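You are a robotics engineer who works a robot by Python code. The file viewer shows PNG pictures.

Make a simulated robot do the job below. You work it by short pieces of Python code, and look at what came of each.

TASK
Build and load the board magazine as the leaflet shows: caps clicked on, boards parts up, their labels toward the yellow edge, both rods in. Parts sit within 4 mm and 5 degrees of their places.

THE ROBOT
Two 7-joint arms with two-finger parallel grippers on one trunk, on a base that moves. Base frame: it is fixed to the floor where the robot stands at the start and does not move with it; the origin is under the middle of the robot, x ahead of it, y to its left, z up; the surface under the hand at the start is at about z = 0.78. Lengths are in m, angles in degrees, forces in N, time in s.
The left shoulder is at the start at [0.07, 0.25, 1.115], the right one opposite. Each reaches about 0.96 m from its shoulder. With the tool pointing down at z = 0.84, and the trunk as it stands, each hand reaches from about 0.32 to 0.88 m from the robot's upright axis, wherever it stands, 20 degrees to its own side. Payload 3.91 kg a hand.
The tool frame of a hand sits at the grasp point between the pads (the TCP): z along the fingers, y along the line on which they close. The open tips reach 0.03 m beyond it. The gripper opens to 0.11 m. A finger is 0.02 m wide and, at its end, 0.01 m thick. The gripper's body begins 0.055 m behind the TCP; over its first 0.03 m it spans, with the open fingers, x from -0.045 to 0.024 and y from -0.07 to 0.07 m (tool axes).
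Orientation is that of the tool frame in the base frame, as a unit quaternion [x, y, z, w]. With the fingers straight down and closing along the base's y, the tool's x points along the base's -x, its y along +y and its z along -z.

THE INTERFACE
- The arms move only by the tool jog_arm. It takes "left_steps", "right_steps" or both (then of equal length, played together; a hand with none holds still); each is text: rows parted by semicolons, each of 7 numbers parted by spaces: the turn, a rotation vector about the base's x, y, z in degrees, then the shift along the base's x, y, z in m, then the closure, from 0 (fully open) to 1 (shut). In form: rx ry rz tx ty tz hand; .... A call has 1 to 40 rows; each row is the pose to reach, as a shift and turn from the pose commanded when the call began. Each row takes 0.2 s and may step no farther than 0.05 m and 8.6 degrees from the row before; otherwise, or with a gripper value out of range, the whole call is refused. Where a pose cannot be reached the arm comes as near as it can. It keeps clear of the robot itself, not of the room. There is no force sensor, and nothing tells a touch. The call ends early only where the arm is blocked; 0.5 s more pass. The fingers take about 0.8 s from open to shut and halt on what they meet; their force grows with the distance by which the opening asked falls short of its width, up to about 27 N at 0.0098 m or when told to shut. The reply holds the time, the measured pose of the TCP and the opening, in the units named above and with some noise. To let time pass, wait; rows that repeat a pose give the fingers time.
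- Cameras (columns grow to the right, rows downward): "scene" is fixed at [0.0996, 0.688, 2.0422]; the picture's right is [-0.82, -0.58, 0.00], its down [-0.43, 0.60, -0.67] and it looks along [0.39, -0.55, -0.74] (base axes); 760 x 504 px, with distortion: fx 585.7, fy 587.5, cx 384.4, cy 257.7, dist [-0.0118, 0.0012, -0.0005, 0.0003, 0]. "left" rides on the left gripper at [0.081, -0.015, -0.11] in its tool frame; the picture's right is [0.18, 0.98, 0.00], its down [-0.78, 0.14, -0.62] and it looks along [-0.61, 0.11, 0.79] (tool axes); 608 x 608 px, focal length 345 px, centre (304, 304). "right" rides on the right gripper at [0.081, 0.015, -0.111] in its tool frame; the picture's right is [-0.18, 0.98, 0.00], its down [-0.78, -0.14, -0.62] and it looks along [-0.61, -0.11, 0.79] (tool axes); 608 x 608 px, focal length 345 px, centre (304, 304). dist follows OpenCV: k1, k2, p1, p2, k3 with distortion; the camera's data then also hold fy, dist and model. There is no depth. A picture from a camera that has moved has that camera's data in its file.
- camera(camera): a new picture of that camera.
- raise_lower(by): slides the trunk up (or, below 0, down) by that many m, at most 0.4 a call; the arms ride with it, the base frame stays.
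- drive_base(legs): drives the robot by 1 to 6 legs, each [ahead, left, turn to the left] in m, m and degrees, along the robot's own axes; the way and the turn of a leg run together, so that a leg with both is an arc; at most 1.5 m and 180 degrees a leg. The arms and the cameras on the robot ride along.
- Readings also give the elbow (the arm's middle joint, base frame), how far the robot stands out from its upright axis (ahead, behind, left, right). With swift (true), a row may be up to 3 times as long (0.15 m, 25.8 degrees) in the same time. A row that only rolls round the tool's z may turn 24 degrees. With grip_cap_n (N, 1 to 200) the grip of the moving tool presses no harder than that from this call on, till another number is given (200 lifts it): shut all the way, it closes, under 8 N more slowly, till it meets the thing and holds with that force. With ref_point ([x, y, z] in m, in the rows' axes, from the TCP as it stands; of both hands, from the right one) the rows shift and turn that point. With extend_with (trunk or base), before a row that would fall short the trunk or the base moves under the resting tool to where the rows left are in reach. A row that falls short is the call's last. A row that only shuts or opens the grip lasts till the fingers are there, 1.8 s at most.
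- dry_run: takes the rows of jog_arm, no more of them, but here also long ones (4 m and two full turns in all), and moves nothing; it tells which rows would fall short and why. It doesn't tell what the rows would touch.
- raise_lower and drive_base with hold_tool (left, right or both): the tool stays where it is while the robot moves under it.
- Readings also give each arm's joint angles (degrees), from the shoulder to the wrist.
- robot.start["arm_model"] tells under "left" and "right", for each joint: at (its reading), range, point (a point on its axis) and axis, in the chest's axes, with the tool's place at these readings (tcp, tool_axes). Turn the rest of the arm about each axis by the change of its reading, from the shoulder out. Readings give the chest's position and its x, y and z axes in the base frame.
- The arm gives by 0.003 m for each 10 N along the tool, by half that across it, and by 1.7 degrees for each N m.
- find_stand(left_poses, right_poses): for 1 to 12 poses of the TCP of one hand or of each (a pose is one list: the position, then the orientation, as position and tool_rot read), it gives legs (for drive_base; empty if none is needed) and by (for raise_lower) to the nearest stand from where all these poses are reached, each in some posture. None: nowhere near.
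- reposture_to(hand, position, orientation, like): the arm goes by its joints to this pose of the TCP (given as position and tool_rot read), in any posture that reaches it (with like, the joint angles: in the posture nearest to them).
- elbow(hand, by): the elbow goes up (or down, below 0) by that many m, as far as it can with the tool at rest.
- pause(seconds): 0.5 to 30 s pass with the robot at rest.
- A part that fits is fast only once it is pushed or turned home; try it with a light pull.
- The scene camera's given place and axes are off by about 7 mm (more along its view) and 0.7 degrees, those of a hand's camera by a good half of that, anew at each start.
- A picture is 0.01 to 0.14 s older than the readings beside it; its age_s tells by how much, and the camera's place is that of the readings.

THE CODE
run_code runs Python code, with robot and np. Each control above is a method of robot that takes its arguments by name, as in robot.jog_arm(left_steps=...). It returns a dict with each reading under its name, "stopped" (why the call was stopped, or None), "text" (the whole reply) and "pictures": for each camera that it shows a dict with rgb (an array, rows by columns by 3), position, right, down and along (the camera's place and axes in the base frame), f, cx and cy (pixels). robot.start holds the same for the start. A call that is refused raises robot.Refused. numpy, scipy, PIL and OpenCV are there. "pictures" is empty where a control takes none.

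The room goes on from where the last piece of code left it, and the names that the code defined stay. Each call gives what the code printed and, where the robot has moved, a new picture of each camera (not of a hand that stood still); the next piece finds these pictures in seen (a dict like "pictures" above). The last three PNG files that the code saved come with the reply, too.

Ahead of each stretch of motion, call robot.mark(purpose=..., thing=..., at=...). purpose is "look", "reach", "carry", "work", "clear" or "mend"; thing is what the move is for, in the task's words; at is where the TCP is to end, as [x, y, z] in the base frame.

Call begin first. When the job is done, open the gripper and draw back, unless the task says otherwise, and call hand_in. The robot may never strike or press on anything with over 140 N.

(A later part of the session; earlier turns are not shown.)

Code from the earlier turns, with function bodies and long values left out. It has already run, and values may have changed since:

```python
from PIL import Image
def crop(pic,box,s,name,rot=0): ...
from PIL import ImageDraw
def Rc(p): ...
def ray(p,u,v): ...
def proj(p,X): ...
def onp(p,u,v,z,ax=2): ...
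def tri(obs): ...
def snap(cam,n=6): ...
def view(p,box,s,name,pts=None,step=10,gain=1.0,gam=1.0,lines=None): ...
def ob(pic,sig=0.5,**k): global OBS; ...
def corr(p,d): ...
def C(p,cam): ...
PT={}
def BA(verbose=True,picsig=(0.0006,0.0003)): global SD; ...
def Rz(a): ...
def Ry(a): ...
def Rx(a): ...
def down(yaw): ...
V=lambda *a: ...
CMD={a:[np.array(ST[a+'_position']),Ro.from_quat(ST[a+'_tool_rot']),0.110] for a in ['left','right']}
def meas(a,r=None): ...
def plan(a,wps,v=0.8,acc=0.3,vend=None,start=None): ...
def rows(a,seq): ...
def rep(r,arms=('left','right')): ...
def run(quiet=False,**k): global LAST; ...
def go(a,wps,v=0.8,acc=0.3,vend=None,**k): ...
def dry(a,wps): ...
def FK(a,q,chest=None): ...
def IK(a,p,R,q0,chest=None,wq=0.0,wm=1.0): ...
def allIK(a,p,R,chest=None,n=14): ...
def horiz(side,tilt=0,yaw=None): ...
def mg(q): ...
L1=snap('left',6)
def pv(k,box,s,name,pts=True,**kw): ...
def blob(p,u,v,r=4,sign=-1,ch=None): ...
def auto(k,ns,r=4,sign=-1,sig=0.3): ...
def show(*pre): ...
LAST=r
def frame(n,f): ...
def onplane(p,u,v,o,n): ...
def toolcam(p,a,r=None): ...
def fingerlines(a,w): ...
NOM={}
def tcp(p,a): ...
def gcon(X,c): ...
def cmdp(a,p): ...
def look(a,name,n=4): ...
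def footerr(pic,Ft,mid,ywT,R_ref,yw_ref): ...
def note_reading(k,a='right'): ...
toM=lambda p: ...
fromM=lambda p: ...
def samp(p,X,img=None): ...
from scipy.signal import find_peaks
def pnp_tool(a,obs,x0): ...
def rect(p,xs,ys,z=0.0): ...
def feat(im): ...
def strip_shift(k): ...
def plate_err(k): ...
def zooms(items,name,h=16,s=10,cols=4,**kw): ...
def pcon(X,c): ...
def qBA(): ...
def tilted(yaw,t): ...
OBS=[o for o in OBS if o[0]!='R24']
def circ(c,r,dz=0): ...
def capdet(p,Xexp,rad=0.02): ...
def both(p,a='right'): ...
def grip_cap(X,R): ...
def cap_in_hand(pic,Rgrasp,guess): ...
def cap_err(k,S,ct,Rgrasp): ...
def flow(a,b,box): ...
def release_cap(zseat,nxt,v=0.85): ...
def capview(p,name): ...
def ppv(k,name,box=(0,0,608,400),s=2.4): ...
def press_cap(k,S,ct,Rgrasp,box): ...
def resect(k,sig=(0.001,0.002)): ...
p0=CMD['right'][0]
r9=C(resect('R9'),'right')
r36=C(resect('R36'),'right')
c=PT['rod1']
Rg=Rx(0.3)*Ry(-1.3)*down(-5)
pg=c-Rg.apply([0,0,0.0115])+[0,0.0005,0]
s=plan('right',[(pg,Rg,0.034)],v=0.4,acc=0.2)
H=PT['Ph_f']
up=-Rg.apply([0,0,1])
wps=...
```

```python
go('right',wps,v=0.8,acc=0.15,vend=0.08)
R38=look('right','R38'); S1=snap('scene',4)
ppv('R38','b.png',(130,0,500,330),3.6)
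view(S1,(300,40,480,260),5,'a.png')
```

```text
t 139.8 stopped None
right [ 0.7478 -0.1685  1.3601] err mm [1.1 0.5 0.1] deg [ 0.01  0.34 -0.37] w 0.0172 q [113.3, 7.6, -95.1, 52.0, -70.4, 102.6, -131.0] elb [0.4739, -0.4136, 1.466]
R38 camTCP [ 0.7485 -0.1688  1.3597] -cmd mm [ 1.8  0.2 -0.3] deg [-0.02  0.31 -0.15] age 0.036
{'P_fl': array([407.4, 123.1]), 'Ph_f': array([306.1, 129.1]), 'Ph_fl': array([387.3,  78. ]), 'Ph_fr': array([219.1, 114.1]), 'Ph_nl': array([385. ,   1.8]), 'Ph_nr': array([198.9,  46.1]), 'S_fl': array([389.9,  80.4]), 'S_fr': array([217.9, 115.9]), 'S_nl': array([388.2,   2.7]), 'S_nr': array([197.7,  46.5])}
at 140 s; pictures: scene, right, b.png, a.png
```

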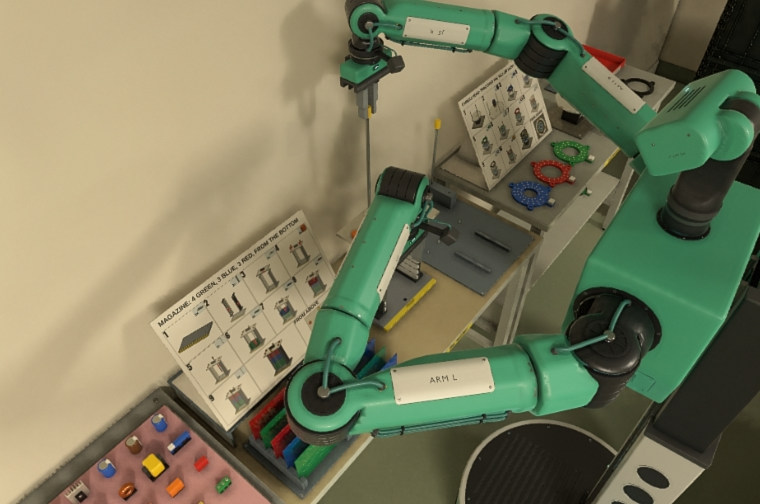

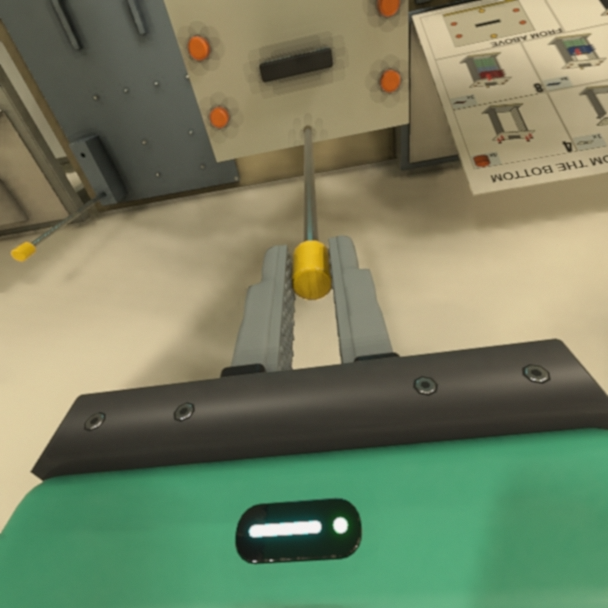

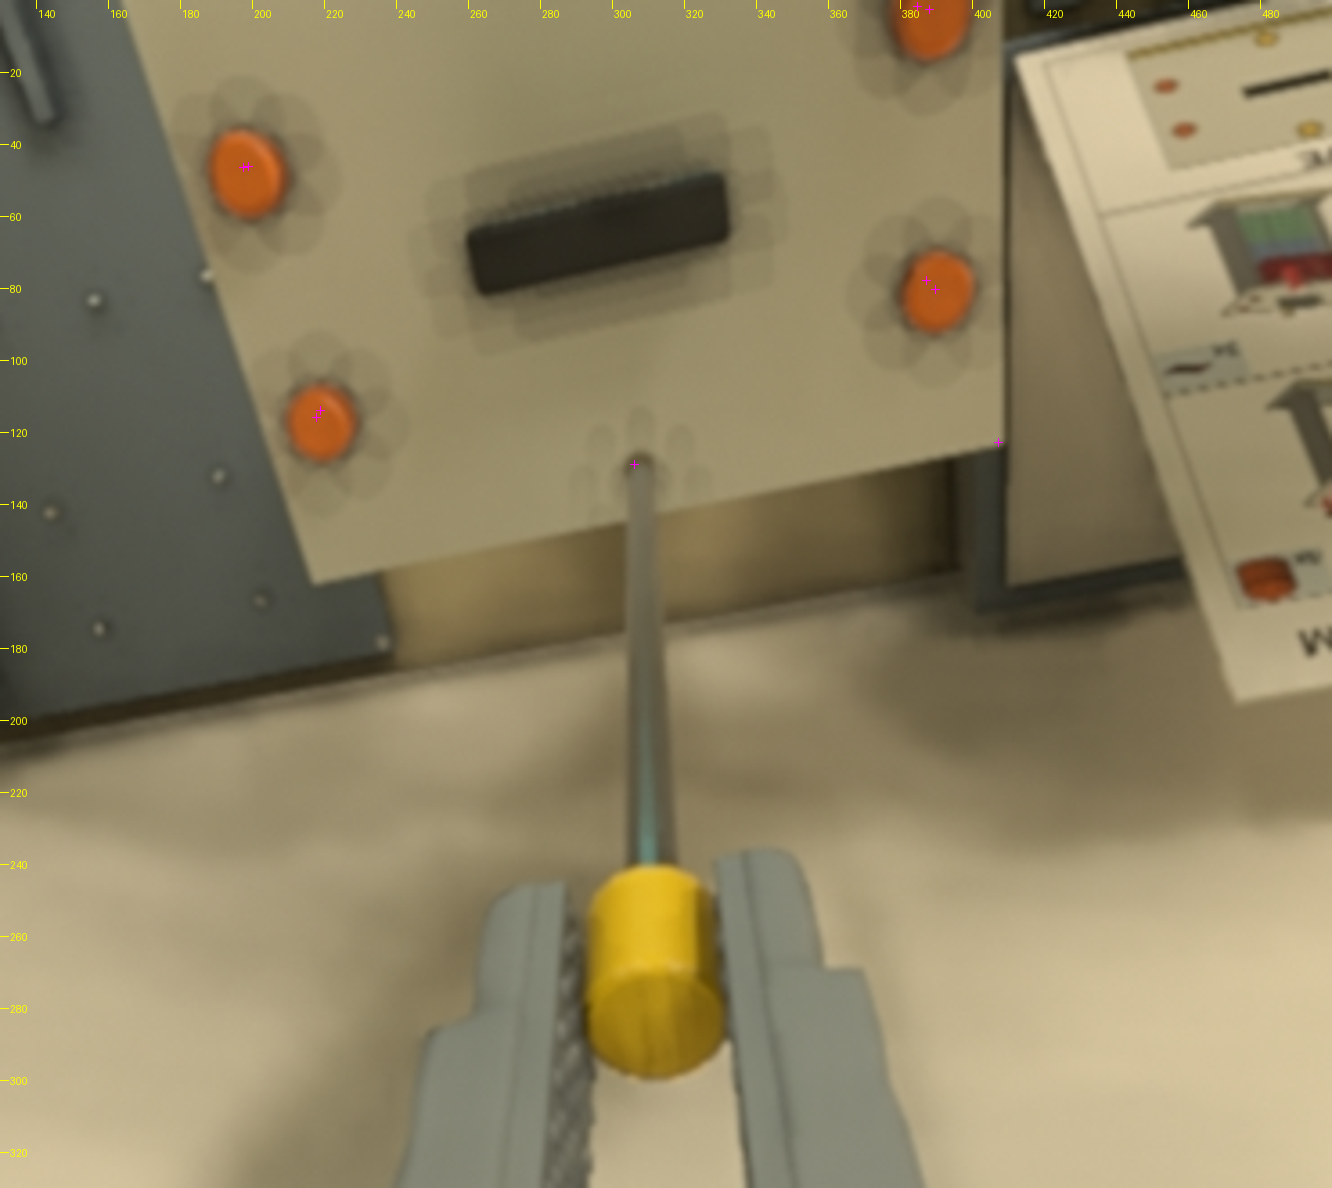

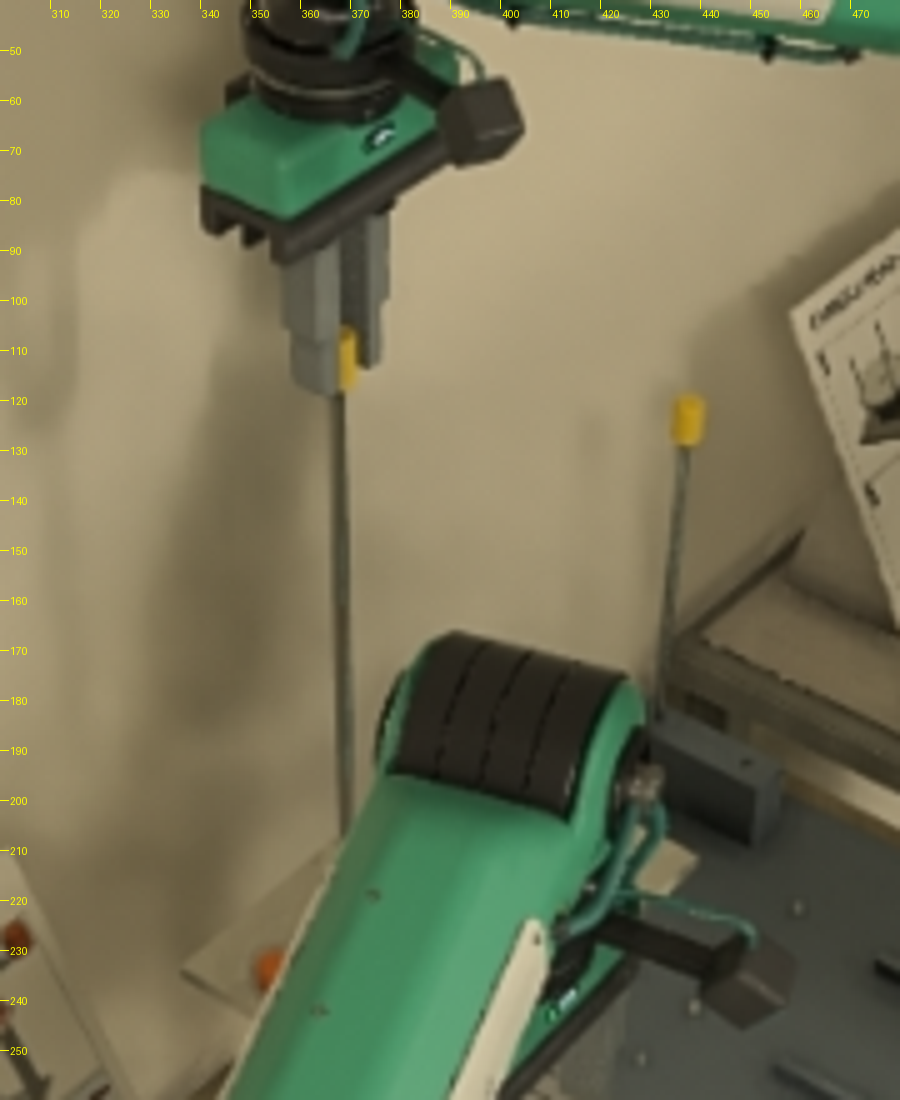

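```python
ob('R38',P_fl=(408.6,123.8),P_fr=(217,162.3)); PT['P_fr']=PT['P_fl']+PT['P_nr']-PT['P_nl']
for n,uv in dict(S_fl=(390.6,81.3),S_fr=(219.2,117.8),S_nr=(198.3,48.2)).items():
    PT['C'+n[1:]]=PT[n]+[0,0,0.0065]; ob('R38',sig=0.7,**{'C'+n[1:]:uv})
r38=C(resect('R38'),'right'); H=PT['Ph_f']
def rodmodel(pic,uvtip,L=0.2975):
    t=C(NOM['right'],'right'); return onp(t,*uvtip,L)
P_,R_=tcp(resect('R38'),'right')
view(R38,(288,112,328,152),24,'a.png',step=2,gam=1.3,gain=1.4,lines=[proj(r38,circ(H,0.005)),proj(r38,circ(P_+R_.apply([0,0,0.2975]),0.003))])
view(R38,(280,230,345,310),12,'b.png',step=5,lines=[proj(r38,circ(P_+R_.apply([0,0,0.0115]),0.009)),proj(r38,circ(P_+R_.apply([0,0,0.0345]),0.009))])
```

```text
resect R38 [ 0.01 -0.02  0.01] [-1.3 -0.1 -1.4] rms 0.68
resect R38 [ 0.01 -0.02  0.01] [-1.3 -0.1 -1.4] rms 0.68
at 140 s; pictures: a.png, b.png
```

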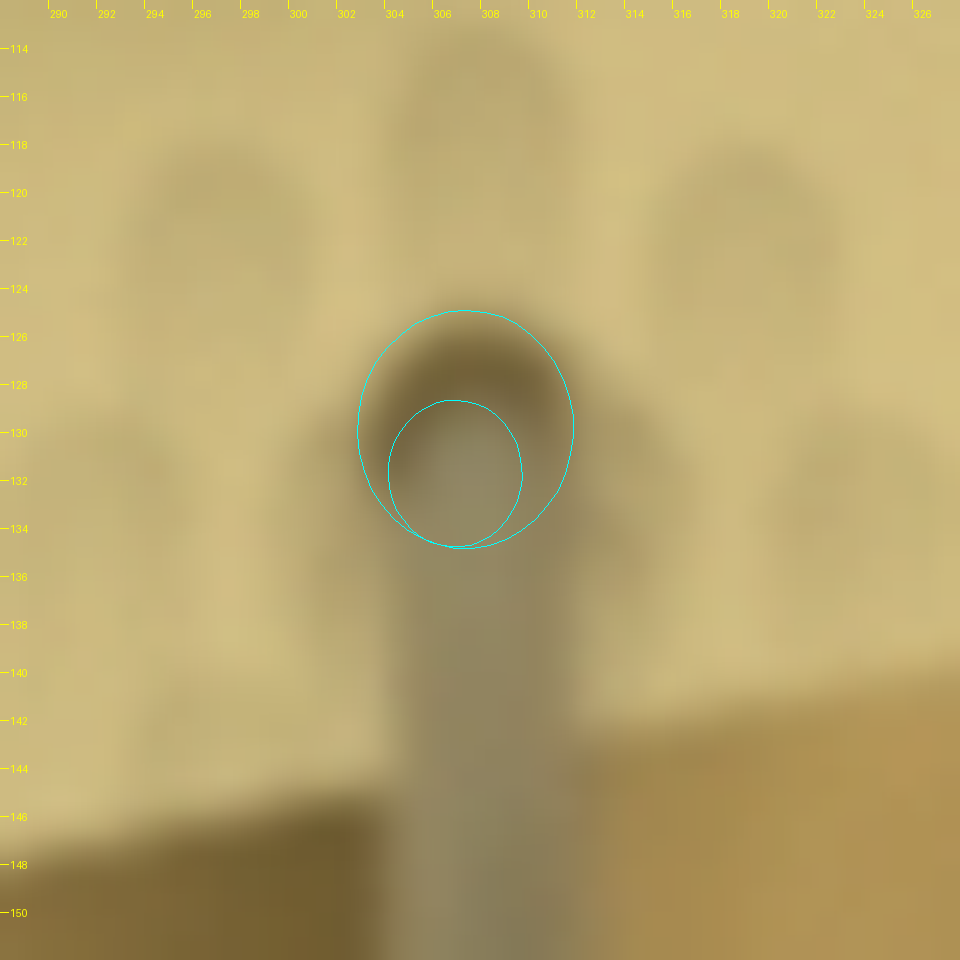

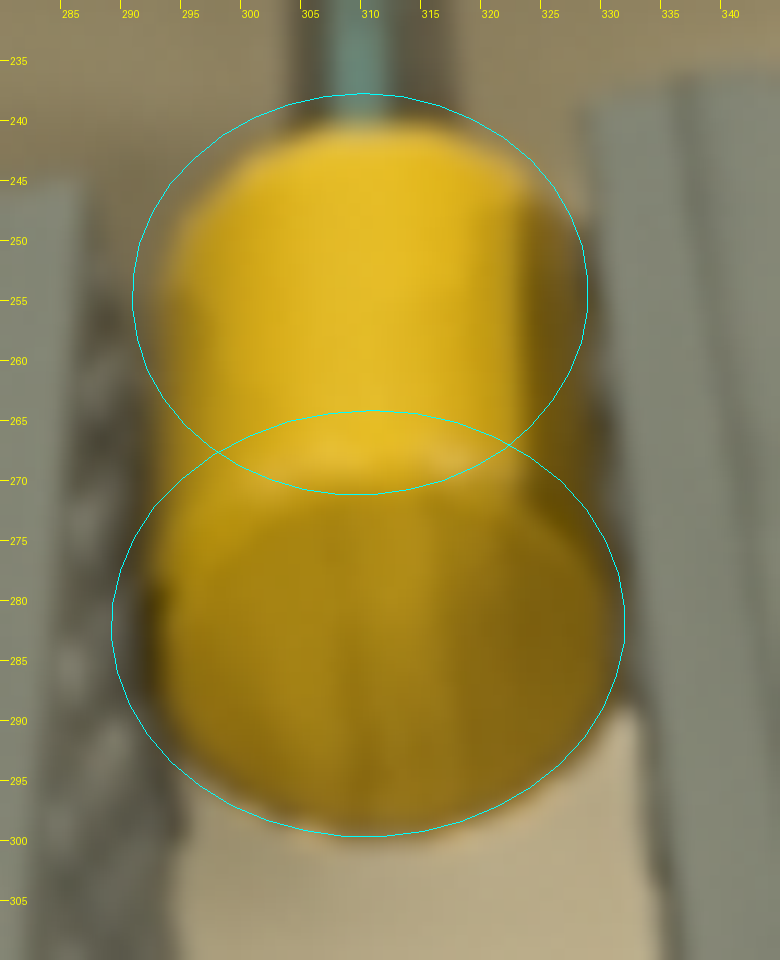

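```python
p0,Rn,_=CMD['right']; Rn=Ry(-0.2)*Rn
go('right',[(p0+[0.0003,-0.0003,-0.006],Rn,0.0,0.003),(p0+[0.0003,-0.0003,-0.018],Rn,0.0)],v=0.12,acc=0.08)
R39=look('right','R39'); r39=both(R39)
P_,R_=tcp(R39,'right')
view(R39,(288,112,328,152),20,'a.png',step=2,gam=1.3,gain=1.4,lines=[proj(r39,circ(H,0.005))])
```

```text
t 141.2 stopped None
right [ 0.7477 -0.1693  1.3425] err mm [ 0.7 -0.   0.5] deg [ 0.23  0.08 -0.25] w 0.0172 q [112.1, 8.8, -95.3, 54.7, -71.0, 100.7, -129.9] elb [0.4796, -0.4213, 1.4622]
R39 camTCP [ 0.7483 -0.1694  1.3417] -cmd mm [ 1.3 -0.1 -0.3] deg [ 0.23  0.12 -0.12] age 0.032
at 141 s; pictures: scene, right, a.png
```

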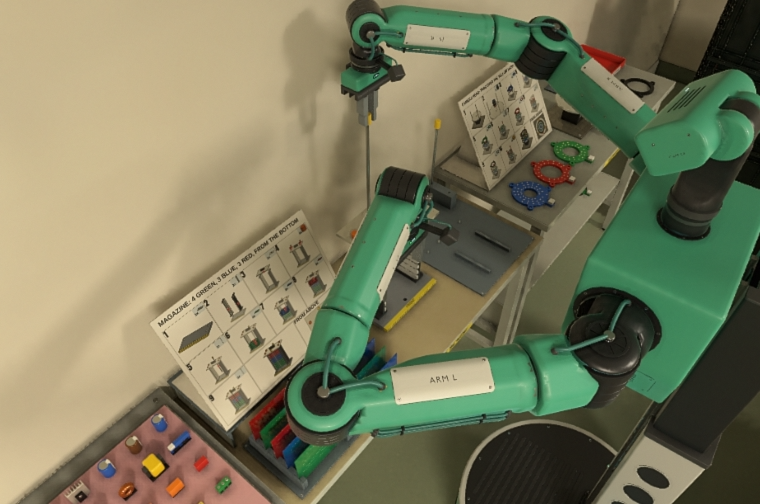

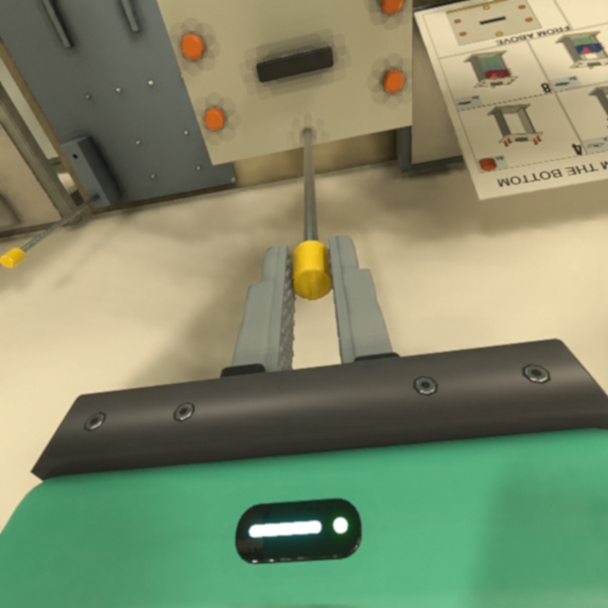

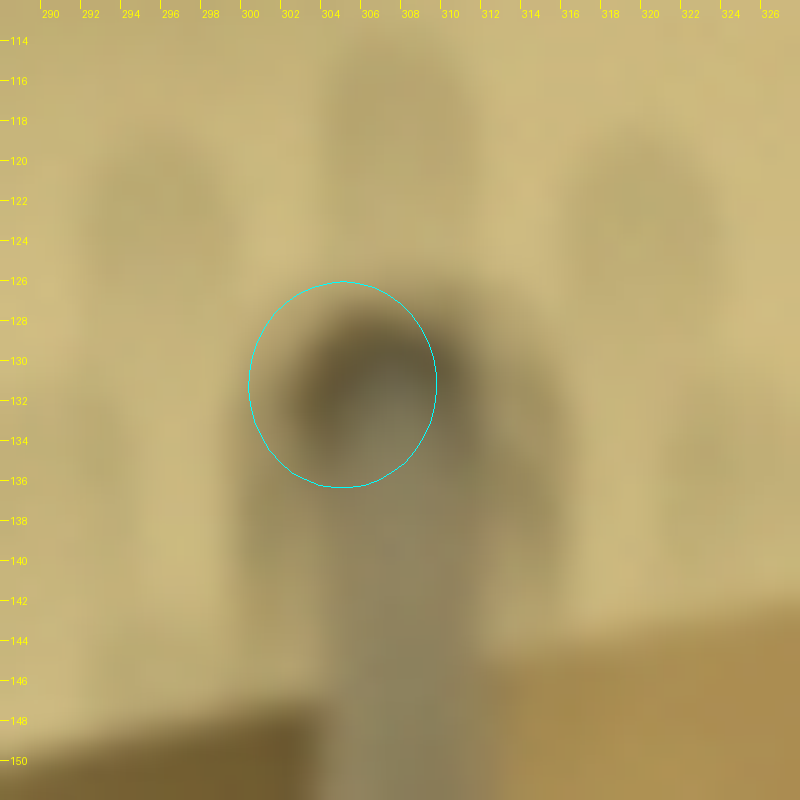

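```python
OBS=[o for o in OBS if o[0]!='R38']
for k in ['R38','R39']:
    auto(k,['w1pn','w1pf','w2pn','w2pf','cp2','cp3','ts_fl'],3,1)
    p=C(resect(k,(0.001,0.001)),'right')
    for n in ['C_fl','C_fr','C_nr']:
        X,fr=capdet(p,PT[n]); print(k,n,((X-PT[n])*1000).round(1),round(fr,2))
    print('hole',onp(p,*( (307.8,130.2) if k=='R38' else (307,132.6)),1.048),'hand',tcp(resect(k,(0.001,0.001)),'right')[0])
```

```text
R38 w1pn (np.float64(190.74), np.float64(132.23)) [ 0.7 -0.1]
R38 w1pf (np.float64(202.19), np.float64(167.01)) [0.4 0.7]
R38 w2pn (np.float64(143.84), np.float64(142.52)) [0.6 0.6]
R38 w2pf (np.float64(157.45), np.float64(174.72)) [0.1 0. ]
R38 cp2 (np.float64(125.69), np.float64(90.26)) [ 0.8 -0.1]
R38 cp3 (np.float64(156.1), np.float64(83.35)) [ 0.8 -0. ]
R38 ts_fl (np.float64(236.36), np.float64(178.5)) [0.8 0.4]
resect R38 [ 0.02 -0.01 -0.03] [-0.8 -0.3  0.3] rms 0.27
R38 C_fl [ 0.4 -0.5  0. ] 0.92
R38 C_fr [ 1.6 -0.4  0. ] 0.93
R38 C_nr [ 1.3 -0.8  0. ] 0.93
resect R38 [ 0.02 -0.01 -0.03] [-0.8 -0.3  0.3] rms 0.27
hole [ 0.7478 -0.1692  1.048 ] hand [ 0.7482 -0.1696  1.3592]
R39 w1pn (np.float64(185.87), np.float64(132.52)) [ 0.6 -0.2]
R39 w1pf (np.float64(198.49), np.float64(167.97)) [0.8 0.4]
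R39 w2pn (np.float64(137.85), np.float64(142.54)) [ 0.7 -0.1]
R39 w2pf (np.float64(152.83), np.float64(176.23)) [0.9 0.1]
R39 cp2 (np.float64(118.1), np.float64(89.7)) [0.6 0.2]
R39 cp3 (np.float64(150.55), np.float64(82.55)) [1.6 0.2]
R39 ts_fl (np.float64(233.24), np.float64(179.4)) [ 0.9 -0. ]
resect R39 [ 0.   -0.03 -0.01] [-0.9 -0.  -0.1] rms 0.27
R39 C_fl [ 0.8 -0.5  0. ] 0.89
R39 C_fr [ 1.8 -0.5  0. ] 0.92
R39 C_nr [ 1.4 -0.5  0. ] 0.93
resect R39 [ 0.   -0.03 -0.01] [-0.9 -0.  -0.1] rms 0.27
hole [ 0.7484 -0.1693  1.048 ] hand [ 0.748  -0.1703  1.3418]
at 141 s; pictures: none, as the robot has not moved
```

```python
Rn=Rx(-0.15)*Ry(-0.1)*down(-3.3); p0=CMD['right'][0]
go('right',[((0.7472,-0.1695,1.33),Rn,0.0,0.003)],v=0.1,acc=0.1)
if meas('right')[0][2]-CMD['right'][0][2]<0.003:
    go('right',[((0.7474,-0.1692,1.103),Rn,0.0)],v=0.5,acc=0.12,vend=0.06)
R40=look('right','R40'); ppv('R40','a.png',(100,0,520,380),3)
L5=look('left','L5'); pv('L5',(60,150,230,300),6,'b.png',gam=0.7,pts=False)
```

```text
t 142.5 stopped None
right [ 0.7461 -0.1691  1.3303] err mm [-1.1  0.4  0.3] deg [ 0.26 -0.02 -0.25] w 0.0172 q [111.3, 9.5, -95.5, 56.4, -71.5, 99.6, -129.1] elb [0.4801, -0.4268, 1.4532]
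t 146.0 stopped None
right [ 0.7458 -0.1679  1.1038] err mm [-1.6  1.3  0.8] deg [-0.09 -0.24 -0.14] w 0.0172 q [96.3, 12.7, -103.5, 66.9, -80.0, 81.3, -123.9] elb [0.5005, -0.4498, 1.3476]
R40 camTCP [ 0.7463 -0.1698  1.103 ] -cmd mm [-1.1 -0.6 -0. ] deg [-0.02 -0.11 -0.1 ] age 0.02
{'P_fl': array([528.7, 226. ]), 'Ph_f': array([310.1, 236.3]), 'Ph_fl': array([502.3, 137.6]), 'Ph_fr': array([119.4, 208.8]), 'Ph_nr': array([41.5, 63.7]), 'S_fl': array([513. , 145.7]), 'S_fr': array([113.2, 216.5]), 'S_nr': array([30.5, 65.8]), 'P_fr': array([127.8, 288.9])}
L5 camTCP [0.4952 0.0692 1.2184] -cmd mm [ 0.7 -0.4 -1.3] deg [-0.13  0.04 -0.06] age 0.041
at 146 s; pictures: scene, right, a.png, b.png
```

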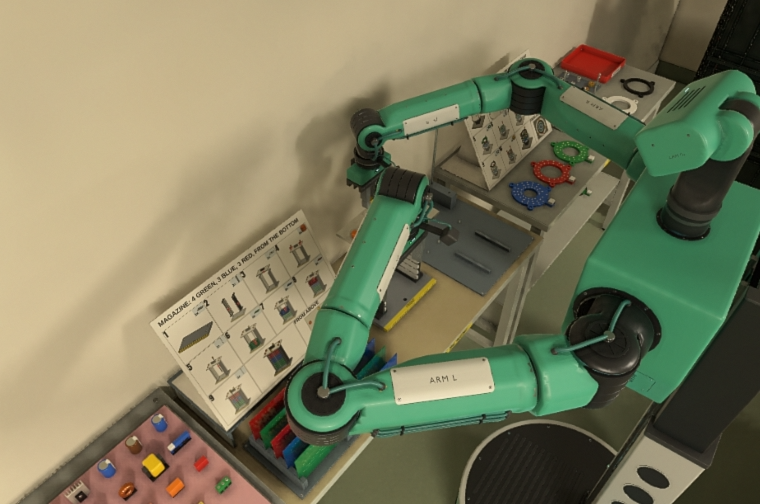

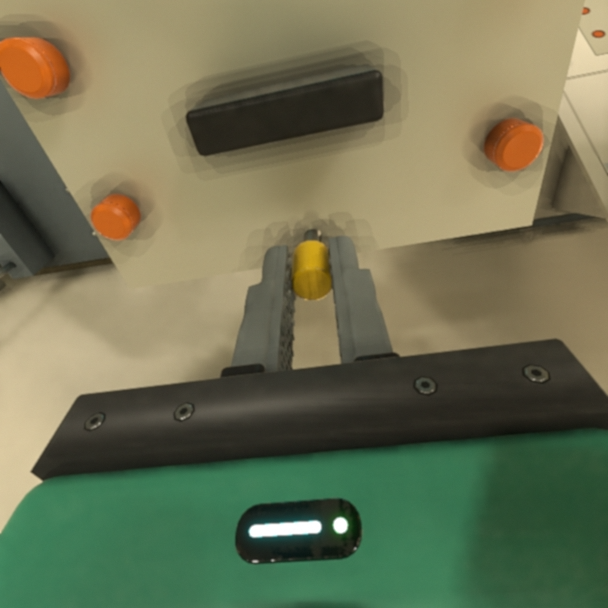

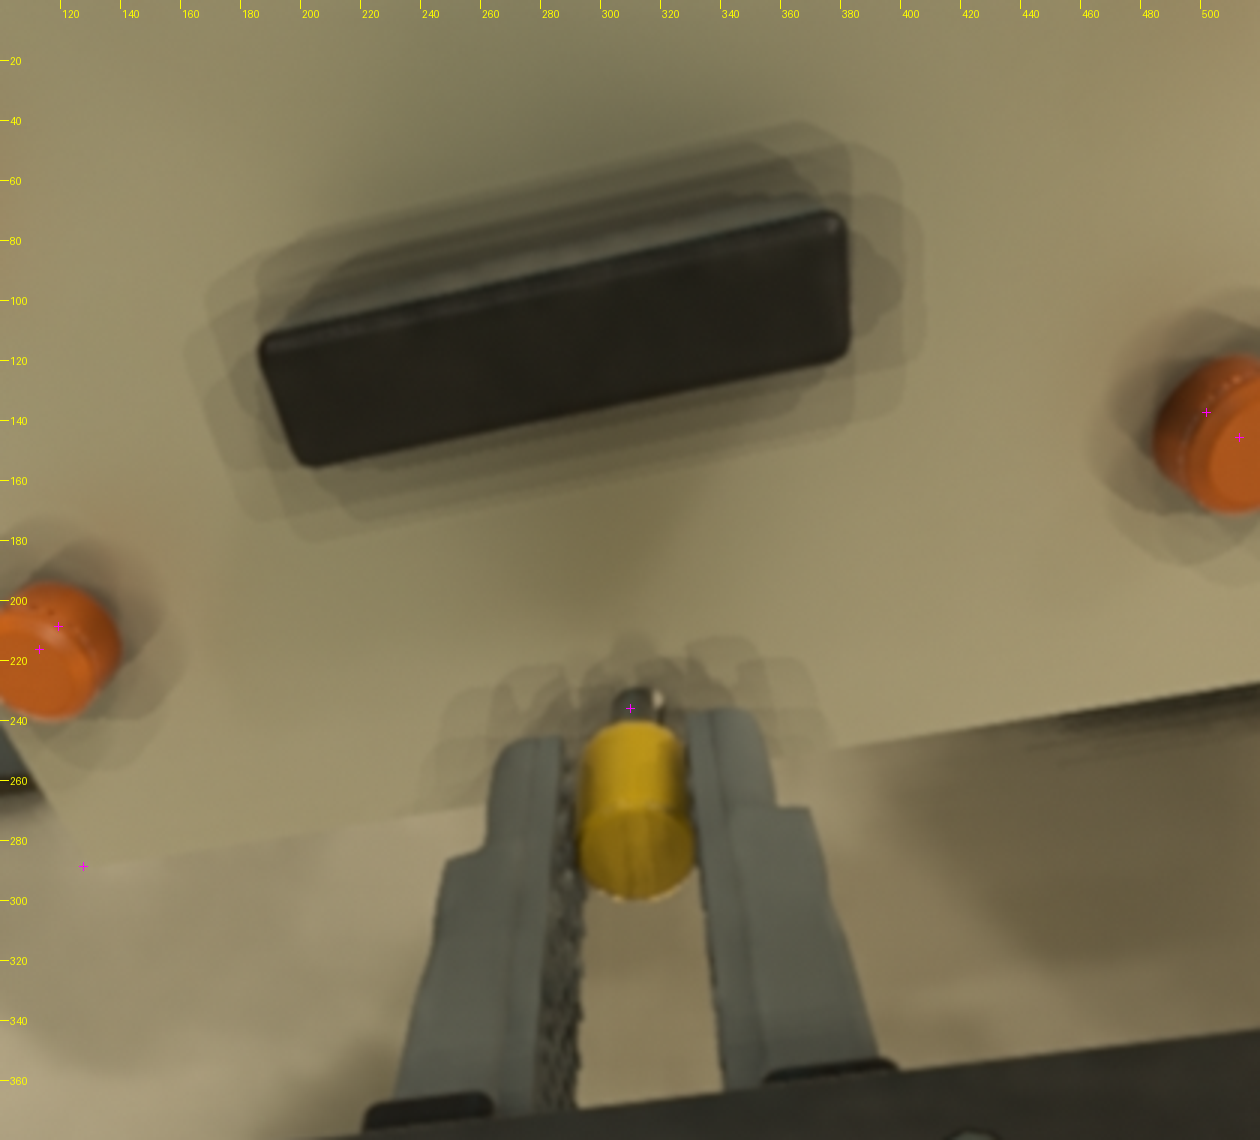

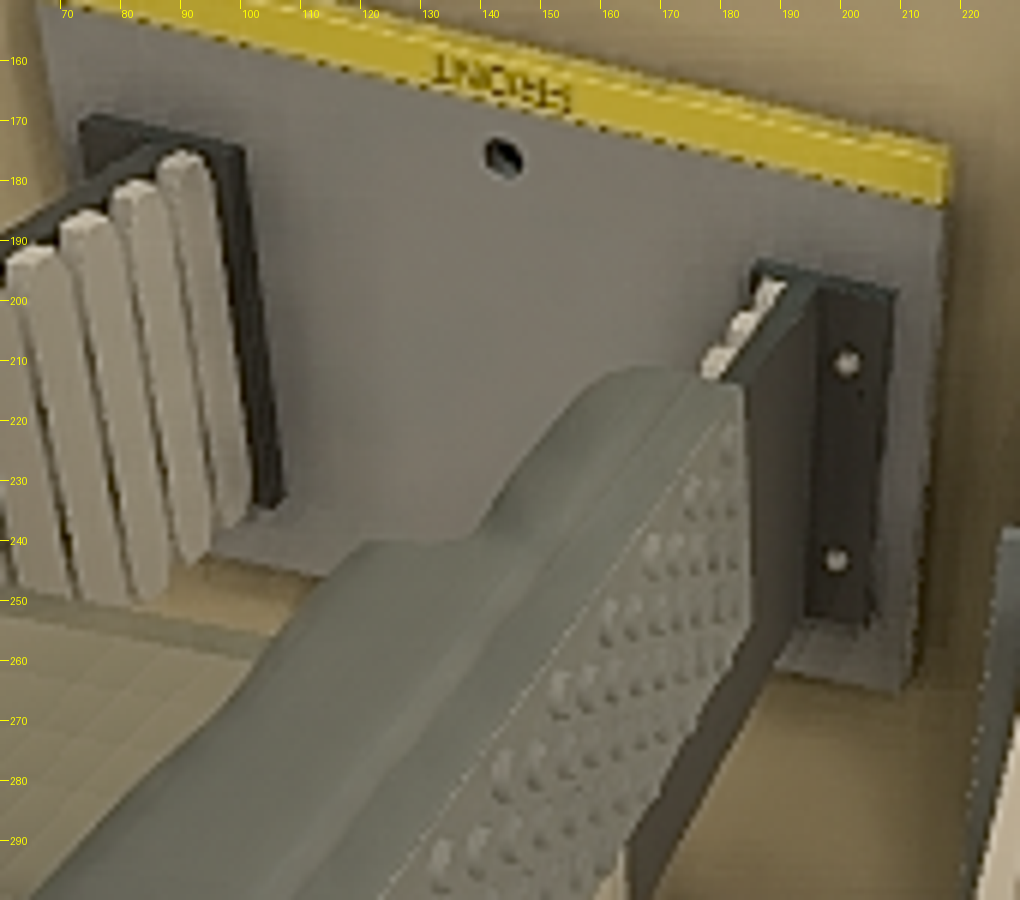

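```python
go('right',[((0.7478,-0.1694,1.0875),None,0.0)],v=0.1,acc=0.08)
if meas('right')[0][2]-CMD['right'][0][2]<0.0025:
    go('right',[((0.7478,-0.1694,1.0795),None,0.0)],v=0.08,acc=0.08)
R41=look('right','R41'); view(R41,(260,190,370,320),6,'a.png',gam=0.8)
print(flow(R40,R41,(292,245,332,302)))
```

```text
t 147.2 stopped None
right [ 0.7472 -0.1698  1.0873] err mm [-0.6 -0.4 -0.2] deg [-0.09 -0.12 -0.14] w 0.0172 q [95.1, 12.5, -103.8, 66.4, -80.7, 80.2, -124.1] elb [0.5046, -0.4479, 1.3407]
t 147.9 stopped None
right [ 0.7478 -0.1694  1.0839] err mm [0.  0.  4.4] deg [ 0.03 -0.13 -0.14] w 0.0172 q [94.6, 12.5, -103.9, 66.1, -80.9, 79.9, -124.3] elb [0.4987, -0.4469, 1.3374]
R41 camTCP [ 0.7469 -0.1685  1.0831] -cmd mm [-0.9  0.9  3.6] deg [ 0.13 -0.13 -0.09] age 0.028
(array([-0.03,  0.48], dtype=float32), 0.828)
at 148 s; pictures: scene, right, a.png
```

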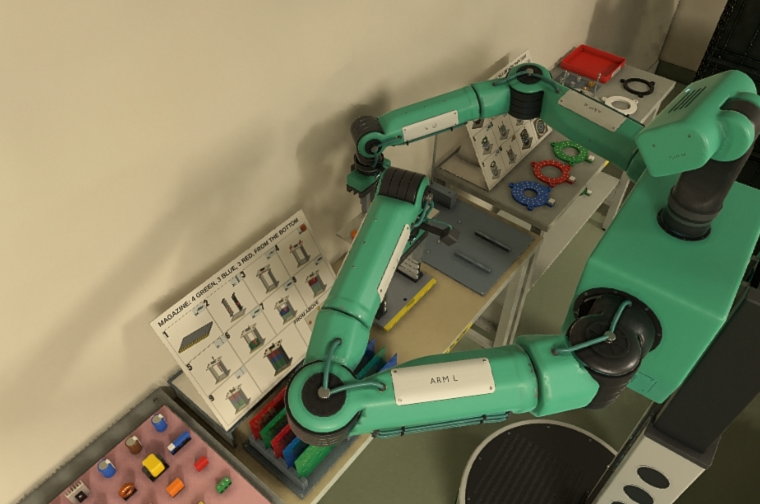

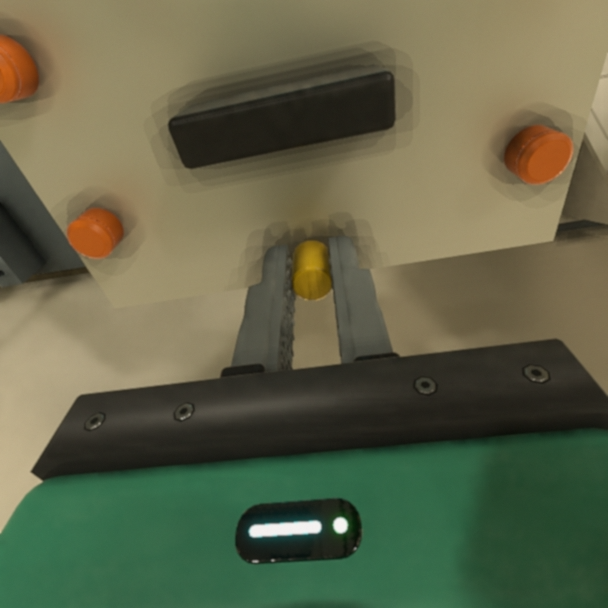

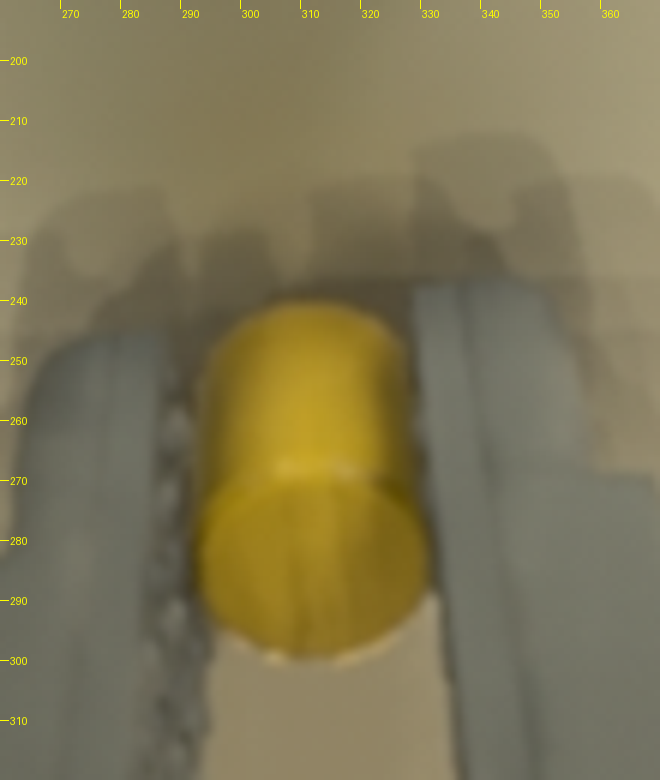

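```python
show('A','B','rs')
t=C(NOM['right'],'right')
print('rail',[onp(t,*uv,0.024,0).round(4) for uv in [(80,395),(33,473),(560,340),(607,395),(40,485),(607,432)]])
print('finger step',onp(t,395,265,0.0097,0),onp(t,377,265,0.0097,0),onp(t,428,347,0.0097,0),onp(t,372,236,0.0097,0),onp(t,351,234,0.0097,0))
print('table edge',[toM(onp(C(L1,'left'),*uv,0.781)) for uv in [(95,19),(240,61),(290,76)]])
qr=LAST['right_joint angles']
for p,R in [((0.54,-0.34,1.03),tilted(45,40)),((0.52,-0.35,1.03),tilted(40,45))]:
    q,e,er,el=IK('right',np.array(p),R,qr); print(q.round(0),e,el)
q0=np.array(LAST['left_joint angles'])
for pt in [(0.53,0.14,1.2),(0.55,0.125,1.10)]:
  q1,e,er,el=IK('left',np.array(pt),down(-93.4),[80,55,-90,115,80,-90,-30]); print(q1.round(0),e)
  for tt in np.linspace(0,1,9):
    P_,R_,pts=FK('left',q0+(np.array(q1)-q0)*tt); print(P_.round(3),R_.as_matrix()[:,2].round(2),pts[3].round(2))
```

```text
A0l [0.5179 0.1945 0.8954] [1.  1.  1.9]
A0r [0.509  0.049  0.8954] [0.8 0.8 1.9]
A1l [0.5516 0.1925 0.8954] [1.  1.  1.9]
A1r [0.5437 0.0476 0.8954] [0.9 0.8 1.9]
A2l [0.5859 0.1912 0.8954] [1.1 1.  1.9]
A2r [0.5772 0.0447 0.8954] [1.  0.8 1.9]
A3l [0.6199 0.1889 0.8954] [1.2 1.  1.9]
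A3r [0.6103 0.0428 0.8954] [1.1 0.9 1.9]
A4l [0.6531 0.1862 0.8954] [1.3 1.1 1.9]
A4r [0.6449 0.0411 0.8954] [1.2 0.9 1.9]
B0l [0.5286 0.3838 0.8953] [1.1 1.4 1.9]
B0r [0.5209 0.2382 0.8954] [1.  1.1 1.9]
B1l [0.5625 0.3815 0.8954] [1.2 1.4 1.9]
B1r [0.5543 0.2362 0.8954] [1.1 1.1 1.9]
B2l [0.5964 0.3798 0.8954] [1.2 1.4 1.9]
B2r [0.5883 0.2344 0.8954] [1.1 1.1 1.9]
B3l [0.6299 0.3775 0.8954] [1.3 1.4 1.9]
B3r [0.6225 0.2324 0.8954] [1.2 1.1 1.9]
B4l [0.6642 0.3754 0.8954] [1.3 1.4 1.9]
B4r [0.6562 0.2304 0.8954] [1.3 1.2 1.9]
rs_fr [0.6626 0.0238 0.7863] [0.7 0.8 1.8]
rs_nl [0.5081 0.4006 0.7863] [1.1 1.5 1.9]
rs_nr [0.4869 0.034  0.7863] [0.8 0.9 1.9]
rail [array([ 0.024 , -0.0528, -0.0569]), array([ 0.024 , -0.0525, -0.0755]), array([ 0.024 ,  0.0545, -0.0574]), array([ 0.024 ,  0.0547, -0.071 ]), array([ 0.024 , -0.0492, -0.078 ]), array([ 0.024 ,  0.0504, -0.0776])]
finger step [0.0097 0.0329 0.0007] [0.0097 0.0267 0.0025] [ 0.0097  0.0332 -0.0416] [0.0097 0.0283 0.0255] [0.0097 0.0199 0.0304]
table edge [array([-0.2402, -0.0558, -0.0039]), array([-0.239 ,  0.1231, -0.0039]), array([-0.2379,  0.1899, -0.0039])]
[  75.   67.  -97.  128. -126.   40. -152.] 0.0018876975329700926 [ 0.275  -0.7387  1.2637]
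[  59.   72.  -84.  133. -138.   40. -144.] 0.0030915336435780446 [ 0.2348 -0.7504  1.2381]
[109.  58. -99. 119. 102. -91. -33.] 0.001151486431912506
[0.492 0.07  1.221] [ 0. -0. -1.] [0.38 0.42 1.33]
[ 0.448 -0.011  1.247] [-0.26 -0.46 -0.85] [0.38 0.42 1.34]
[ 0.438 -0.071  1.316] [-0.34 -0.81 -0.47] [0.37 0.42 1.34]
[ 0.482 -0.097  1.389] [-0.13 -0.99 -0.07] [0.37 0.43 1.35]
[ 0.565 -0.082  1.42 ] [ 0.28 -0.96  0.11] [0.36 0.43 1.36]
[ 0.641 -0.035  1.389] [ 0.65 -0.76 -0.04] [0.35 0.44 1.36]
[0.667 0.028 1.312] [ 0.76 -0.48 -0.44] [0.34 0.44 1.37]
[0.623 0.089 1.234] [ 0.51 -0.21 -0.83] [0.34 0.45 1.37]
[0.53 0.14 1.2 ] [ 0. -0. -1.] [0.33 0.45 1.38]
[ 93.  55. -97. 117.  90. -85. -32.] 0.0008539497943407864
[0.492 0.07  1.221] [ 0. -0. -1.] [0.38 0.42 1.33]
[ 0.451 -0.01   1.235] [-0.27 -0.45 -0.85] [0.38 0.42 1.33]
[ 0.443 -0.071  1.29 ] [-0.36 -0.8  -0.49] [0.38 0.42 1.33]
[ 0.487 -0.1    1.348] [-0.16 -0.98 -0.1 ] [0.37 0.42 1.33]
[ 0.57  -0.092  1.367] [ 0.23 -0.97  0.07] [0.37 0.43 1.32]
[ 0.648 -0.051  1.325] [ 0.6  -0.79 -0.07] [0.37 0.43 1.32]
[0.678 0.008 1.237] [ 0.73 -0.52 -0.45] [0.36 0.43 1.32]
[0.639 0.071 1.147] [ 0.49 -0.24 -0.84] [0.36 0.44 1.32]
[0.55  0.125 1.1  ] [ 0. -0. -1.] [0.36 0.44 1.32]
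at 148 s; pictures: none, as the robot has not moved
```

```python
p0,Rn,_=CMD['right']; pr=V(0.7475,-0.1692,1.0832)
robot.mark(purpose='clear',thing='rear rod',at=[0.53,-0.34,1.03])
s=[(pr,Rn,0.016),(pr,Rn,0.034)]
wps=[((0.7475,-0.1692,1.15),None,0.06,0.03),((0.59,-0.30,1.16),tilted(25,25),0.09,0.06),((0.53,-0.34,1.03),tilted(45,40),0.11)]
dry('right',wps)
run(right=s+plan('right',wps,v=0.85,acc=0.25,start=s[-1]))
R42=look('right','R42')
pv('R42',(150,30,480,370),3.6,'a.png',gam=0.8)
```

```text
every row is in reach
t 152.3 stopped None
right [ 0.5316 -0.3413  1.0304] err mm [ 1.6 -1.3  0.4] deg [-0.04  0.02 -0.23] w 0.1098 q [89.9, 66.8, -113.9, 130.6, -129.8, 36.4, -144.0] elb [0.2825, -0.7368, 1.3002]
R42 camTCP [ 0.5307 -0.3418  1.0296] -cmd mm [ 0.7 -1.8 -0.4] deg [-0.1   0.09 -0.08] age 0.025
at 152 s; pictures: scene, right, a.png
```

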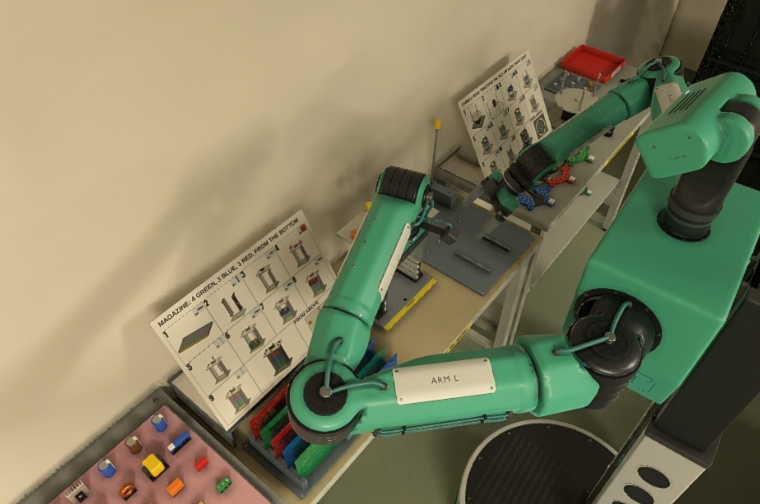

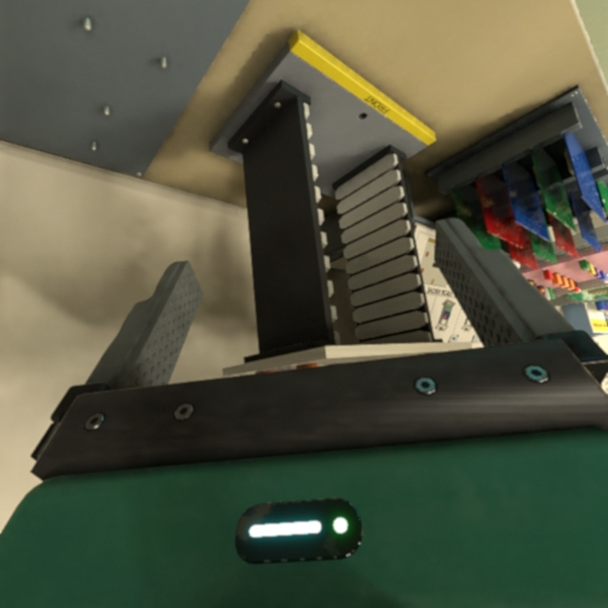

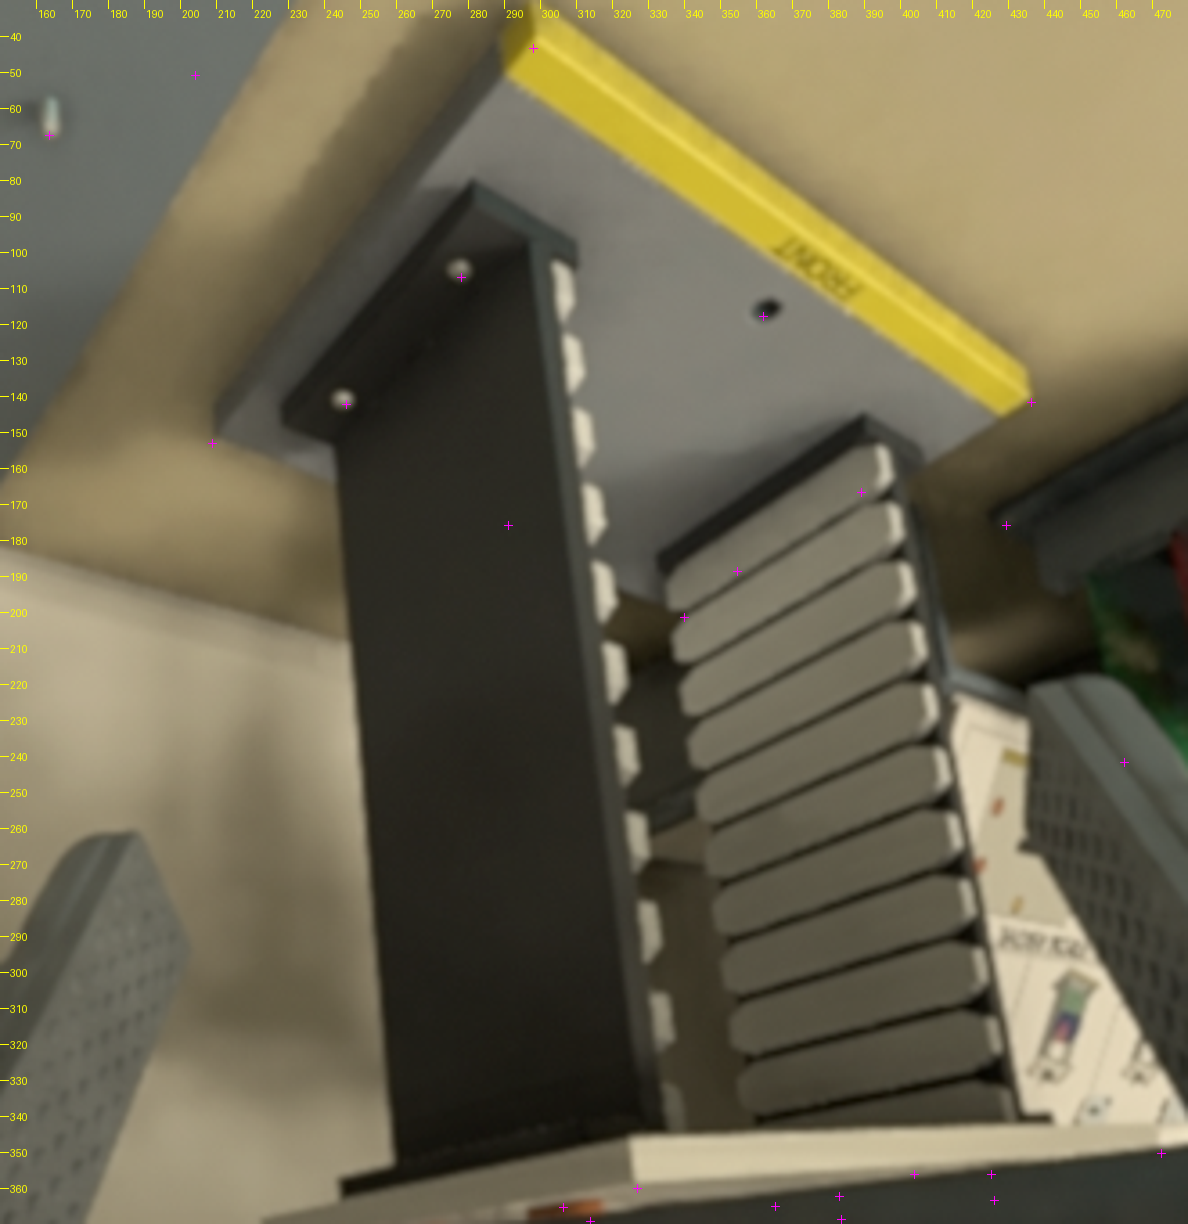

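```python
auto('R42',['bh_n'],5); auto('R42',['bp_nr','bp_fr'],3,1)
ob('R42',bc_nl=(436.2,141.2),bc_fr=(209.8,151),bc_nr=(298.5,41.5),P_nr=(326,357.8),ts_fl=(139.3,174.2))
for k in ['R31','R33','R35','R26']: OBS=[o for o in OBS if o[0]!=k]
qBA(); show('bh','bp','bc','P_nr','Ph_f')
MO=(PT['bh_n']+PT['bh_f'])/2; YB=frame(PT['bh_n'],PT['bh_f'])[1]; RM=Rz(YB); print(MO,YB)
r42=C(resect('R42'),'right'); r16=C(resect('R16'),'right')
zs_=np.arange(0.262,-0.015,-0.0002); xs_=np.arange(-0.06,0.06,0.0002)
def face(p,y):
    XX,ZZ=np.meshgrid(xs_,zs_); return samp(p,fromM(np.stack([XX.ravel(),np.full(XX.size,y),ZZ.ravel()],1))).reshape(XX.shape)
ims=[face(r42,0.0693),face(r16,0.0693)]
im=Image.fromarray(np.clip(np.hstack(ims)*1.5,0,255).astype(np.uint8)).convert('RGB'); d=ImageDraw.Draw(im)
for z in np.arange(0,0.26,0.01): y=(0.262-z)/0.0002; d.line([(590,y),(610,y)],fill=(255,255,0)); d.text((612,y-5),f'{z*1000:.0f}',fill=(255,255,0))
im.save('a.png')
for I in ims:
    prof=I[:,200:400].mean(1); pk=find_peaks(-prof,prominence=5)[0]; print(zs_[pk])
print('base thickness',toM(onplane(r42,297.3,29.5,fromM([-0.0875,0,0]),RM.apply([1,0,0]))))
```

```text
R42 bh_n (np.float64(363.52), np.float64(115.82)) [ 1.3 -2.2]
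R42 bp_nr (np.float64(277.83), np.float64(104.47)) [-0.2 -2.7]
R42 bp_fr (np.float64(245.5), np.float64(140.74)) [-0.7 -1.7]
scene [ 0.47 -0.   -0.45] [ 4.8  1.2 -3.4] sd [0.14 0.13 0.09] [3.5 4.  2.8]
left [ 0.25 -0.56 -0.09] [-0.9  2.   3. ] sd [0.1  0.09 0.07] [1.  1.  1.2]
right [ 0.03  0.13 -0.34] [-3.3 -1.7  3.2] sd [0.06 0.06 0.05] [0.4 0.8 0.9]
L0 rms 0.28 [('bc_nl', array([-0.4,  1.7]))]
R3 rms 0.38 [('w2tnr', array([ 1.4, -0.7]))]
R42 rms 0.42 [('bh_n', array([-0.9,  0.2]))]
P_nr [ 0.6051 -0.2727  1.047 ] [0.5 0.5 1.2]
Ph_f [ 0.7468 -0.1699  1.0471] [0.5 0.5 1.2]
Ph_fl [ 0.7201 -0.0782  1.0471] [0.7 0.6 1.3]
Ph_fr [ 0.7105 -0.2578  1.0471] [0.6 0.6 1.3]
bc_fl [ 0.7684 -0.0608  0.7931] [0.5 0.5 1.2]
bc_fr [ 0.7556 -0.2797  0.7928] [0.4 0.4 1.2]
bc_nl [ 0.6069 -0.0505  0.7931] [0.6 0.6 1.2]
bc_nr [ 0.5949 -0.2697  0.7932] [0.5 0.5 1.2]
bh_f [ 0.748  -0.1695  0.7931] [0.3 0.3 1.1]
bh_n [ 0.6253 -0.1623  0.7933] [0.3 0.3 1.1]
bp_fl [ 0.721  -0.0778  0.8012] [0.4 0.4 1.2]
bp_fr [ 0.7103 -0.2569  0.8011] [0.3 0.4 1.2]
bp_nl [ 0.6618 -0.0741  0.8012] [0.5 0.5 1.2]
bp_nr [ 0.6514 -0.2538  0.801 ] [0.4 0.4 1.1]
[ 0.6866 -0.1659  0.7932] -3.316342265861758
resect R42 [-0.   -0.02 -0.03] [0.1 0.7 0. ] rms 0.42
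resect R16 [0.   0.01 0.01] [-0.2  0.2 -0.7] rms 0.29
[0.2258 0.204  0.182  0.16   0.138  0.1162 0.0942 0.0722 0.0502 0.028  0.0036]
[ 0.226   0.204   0.182   0.1598  0.1378  0.116   0.094   0.0718  0.0498  0.027  -0.007 ]
base thickness [-0.0875 -0.1106 -0.0086]
at 152 s; pictures: a.png
```

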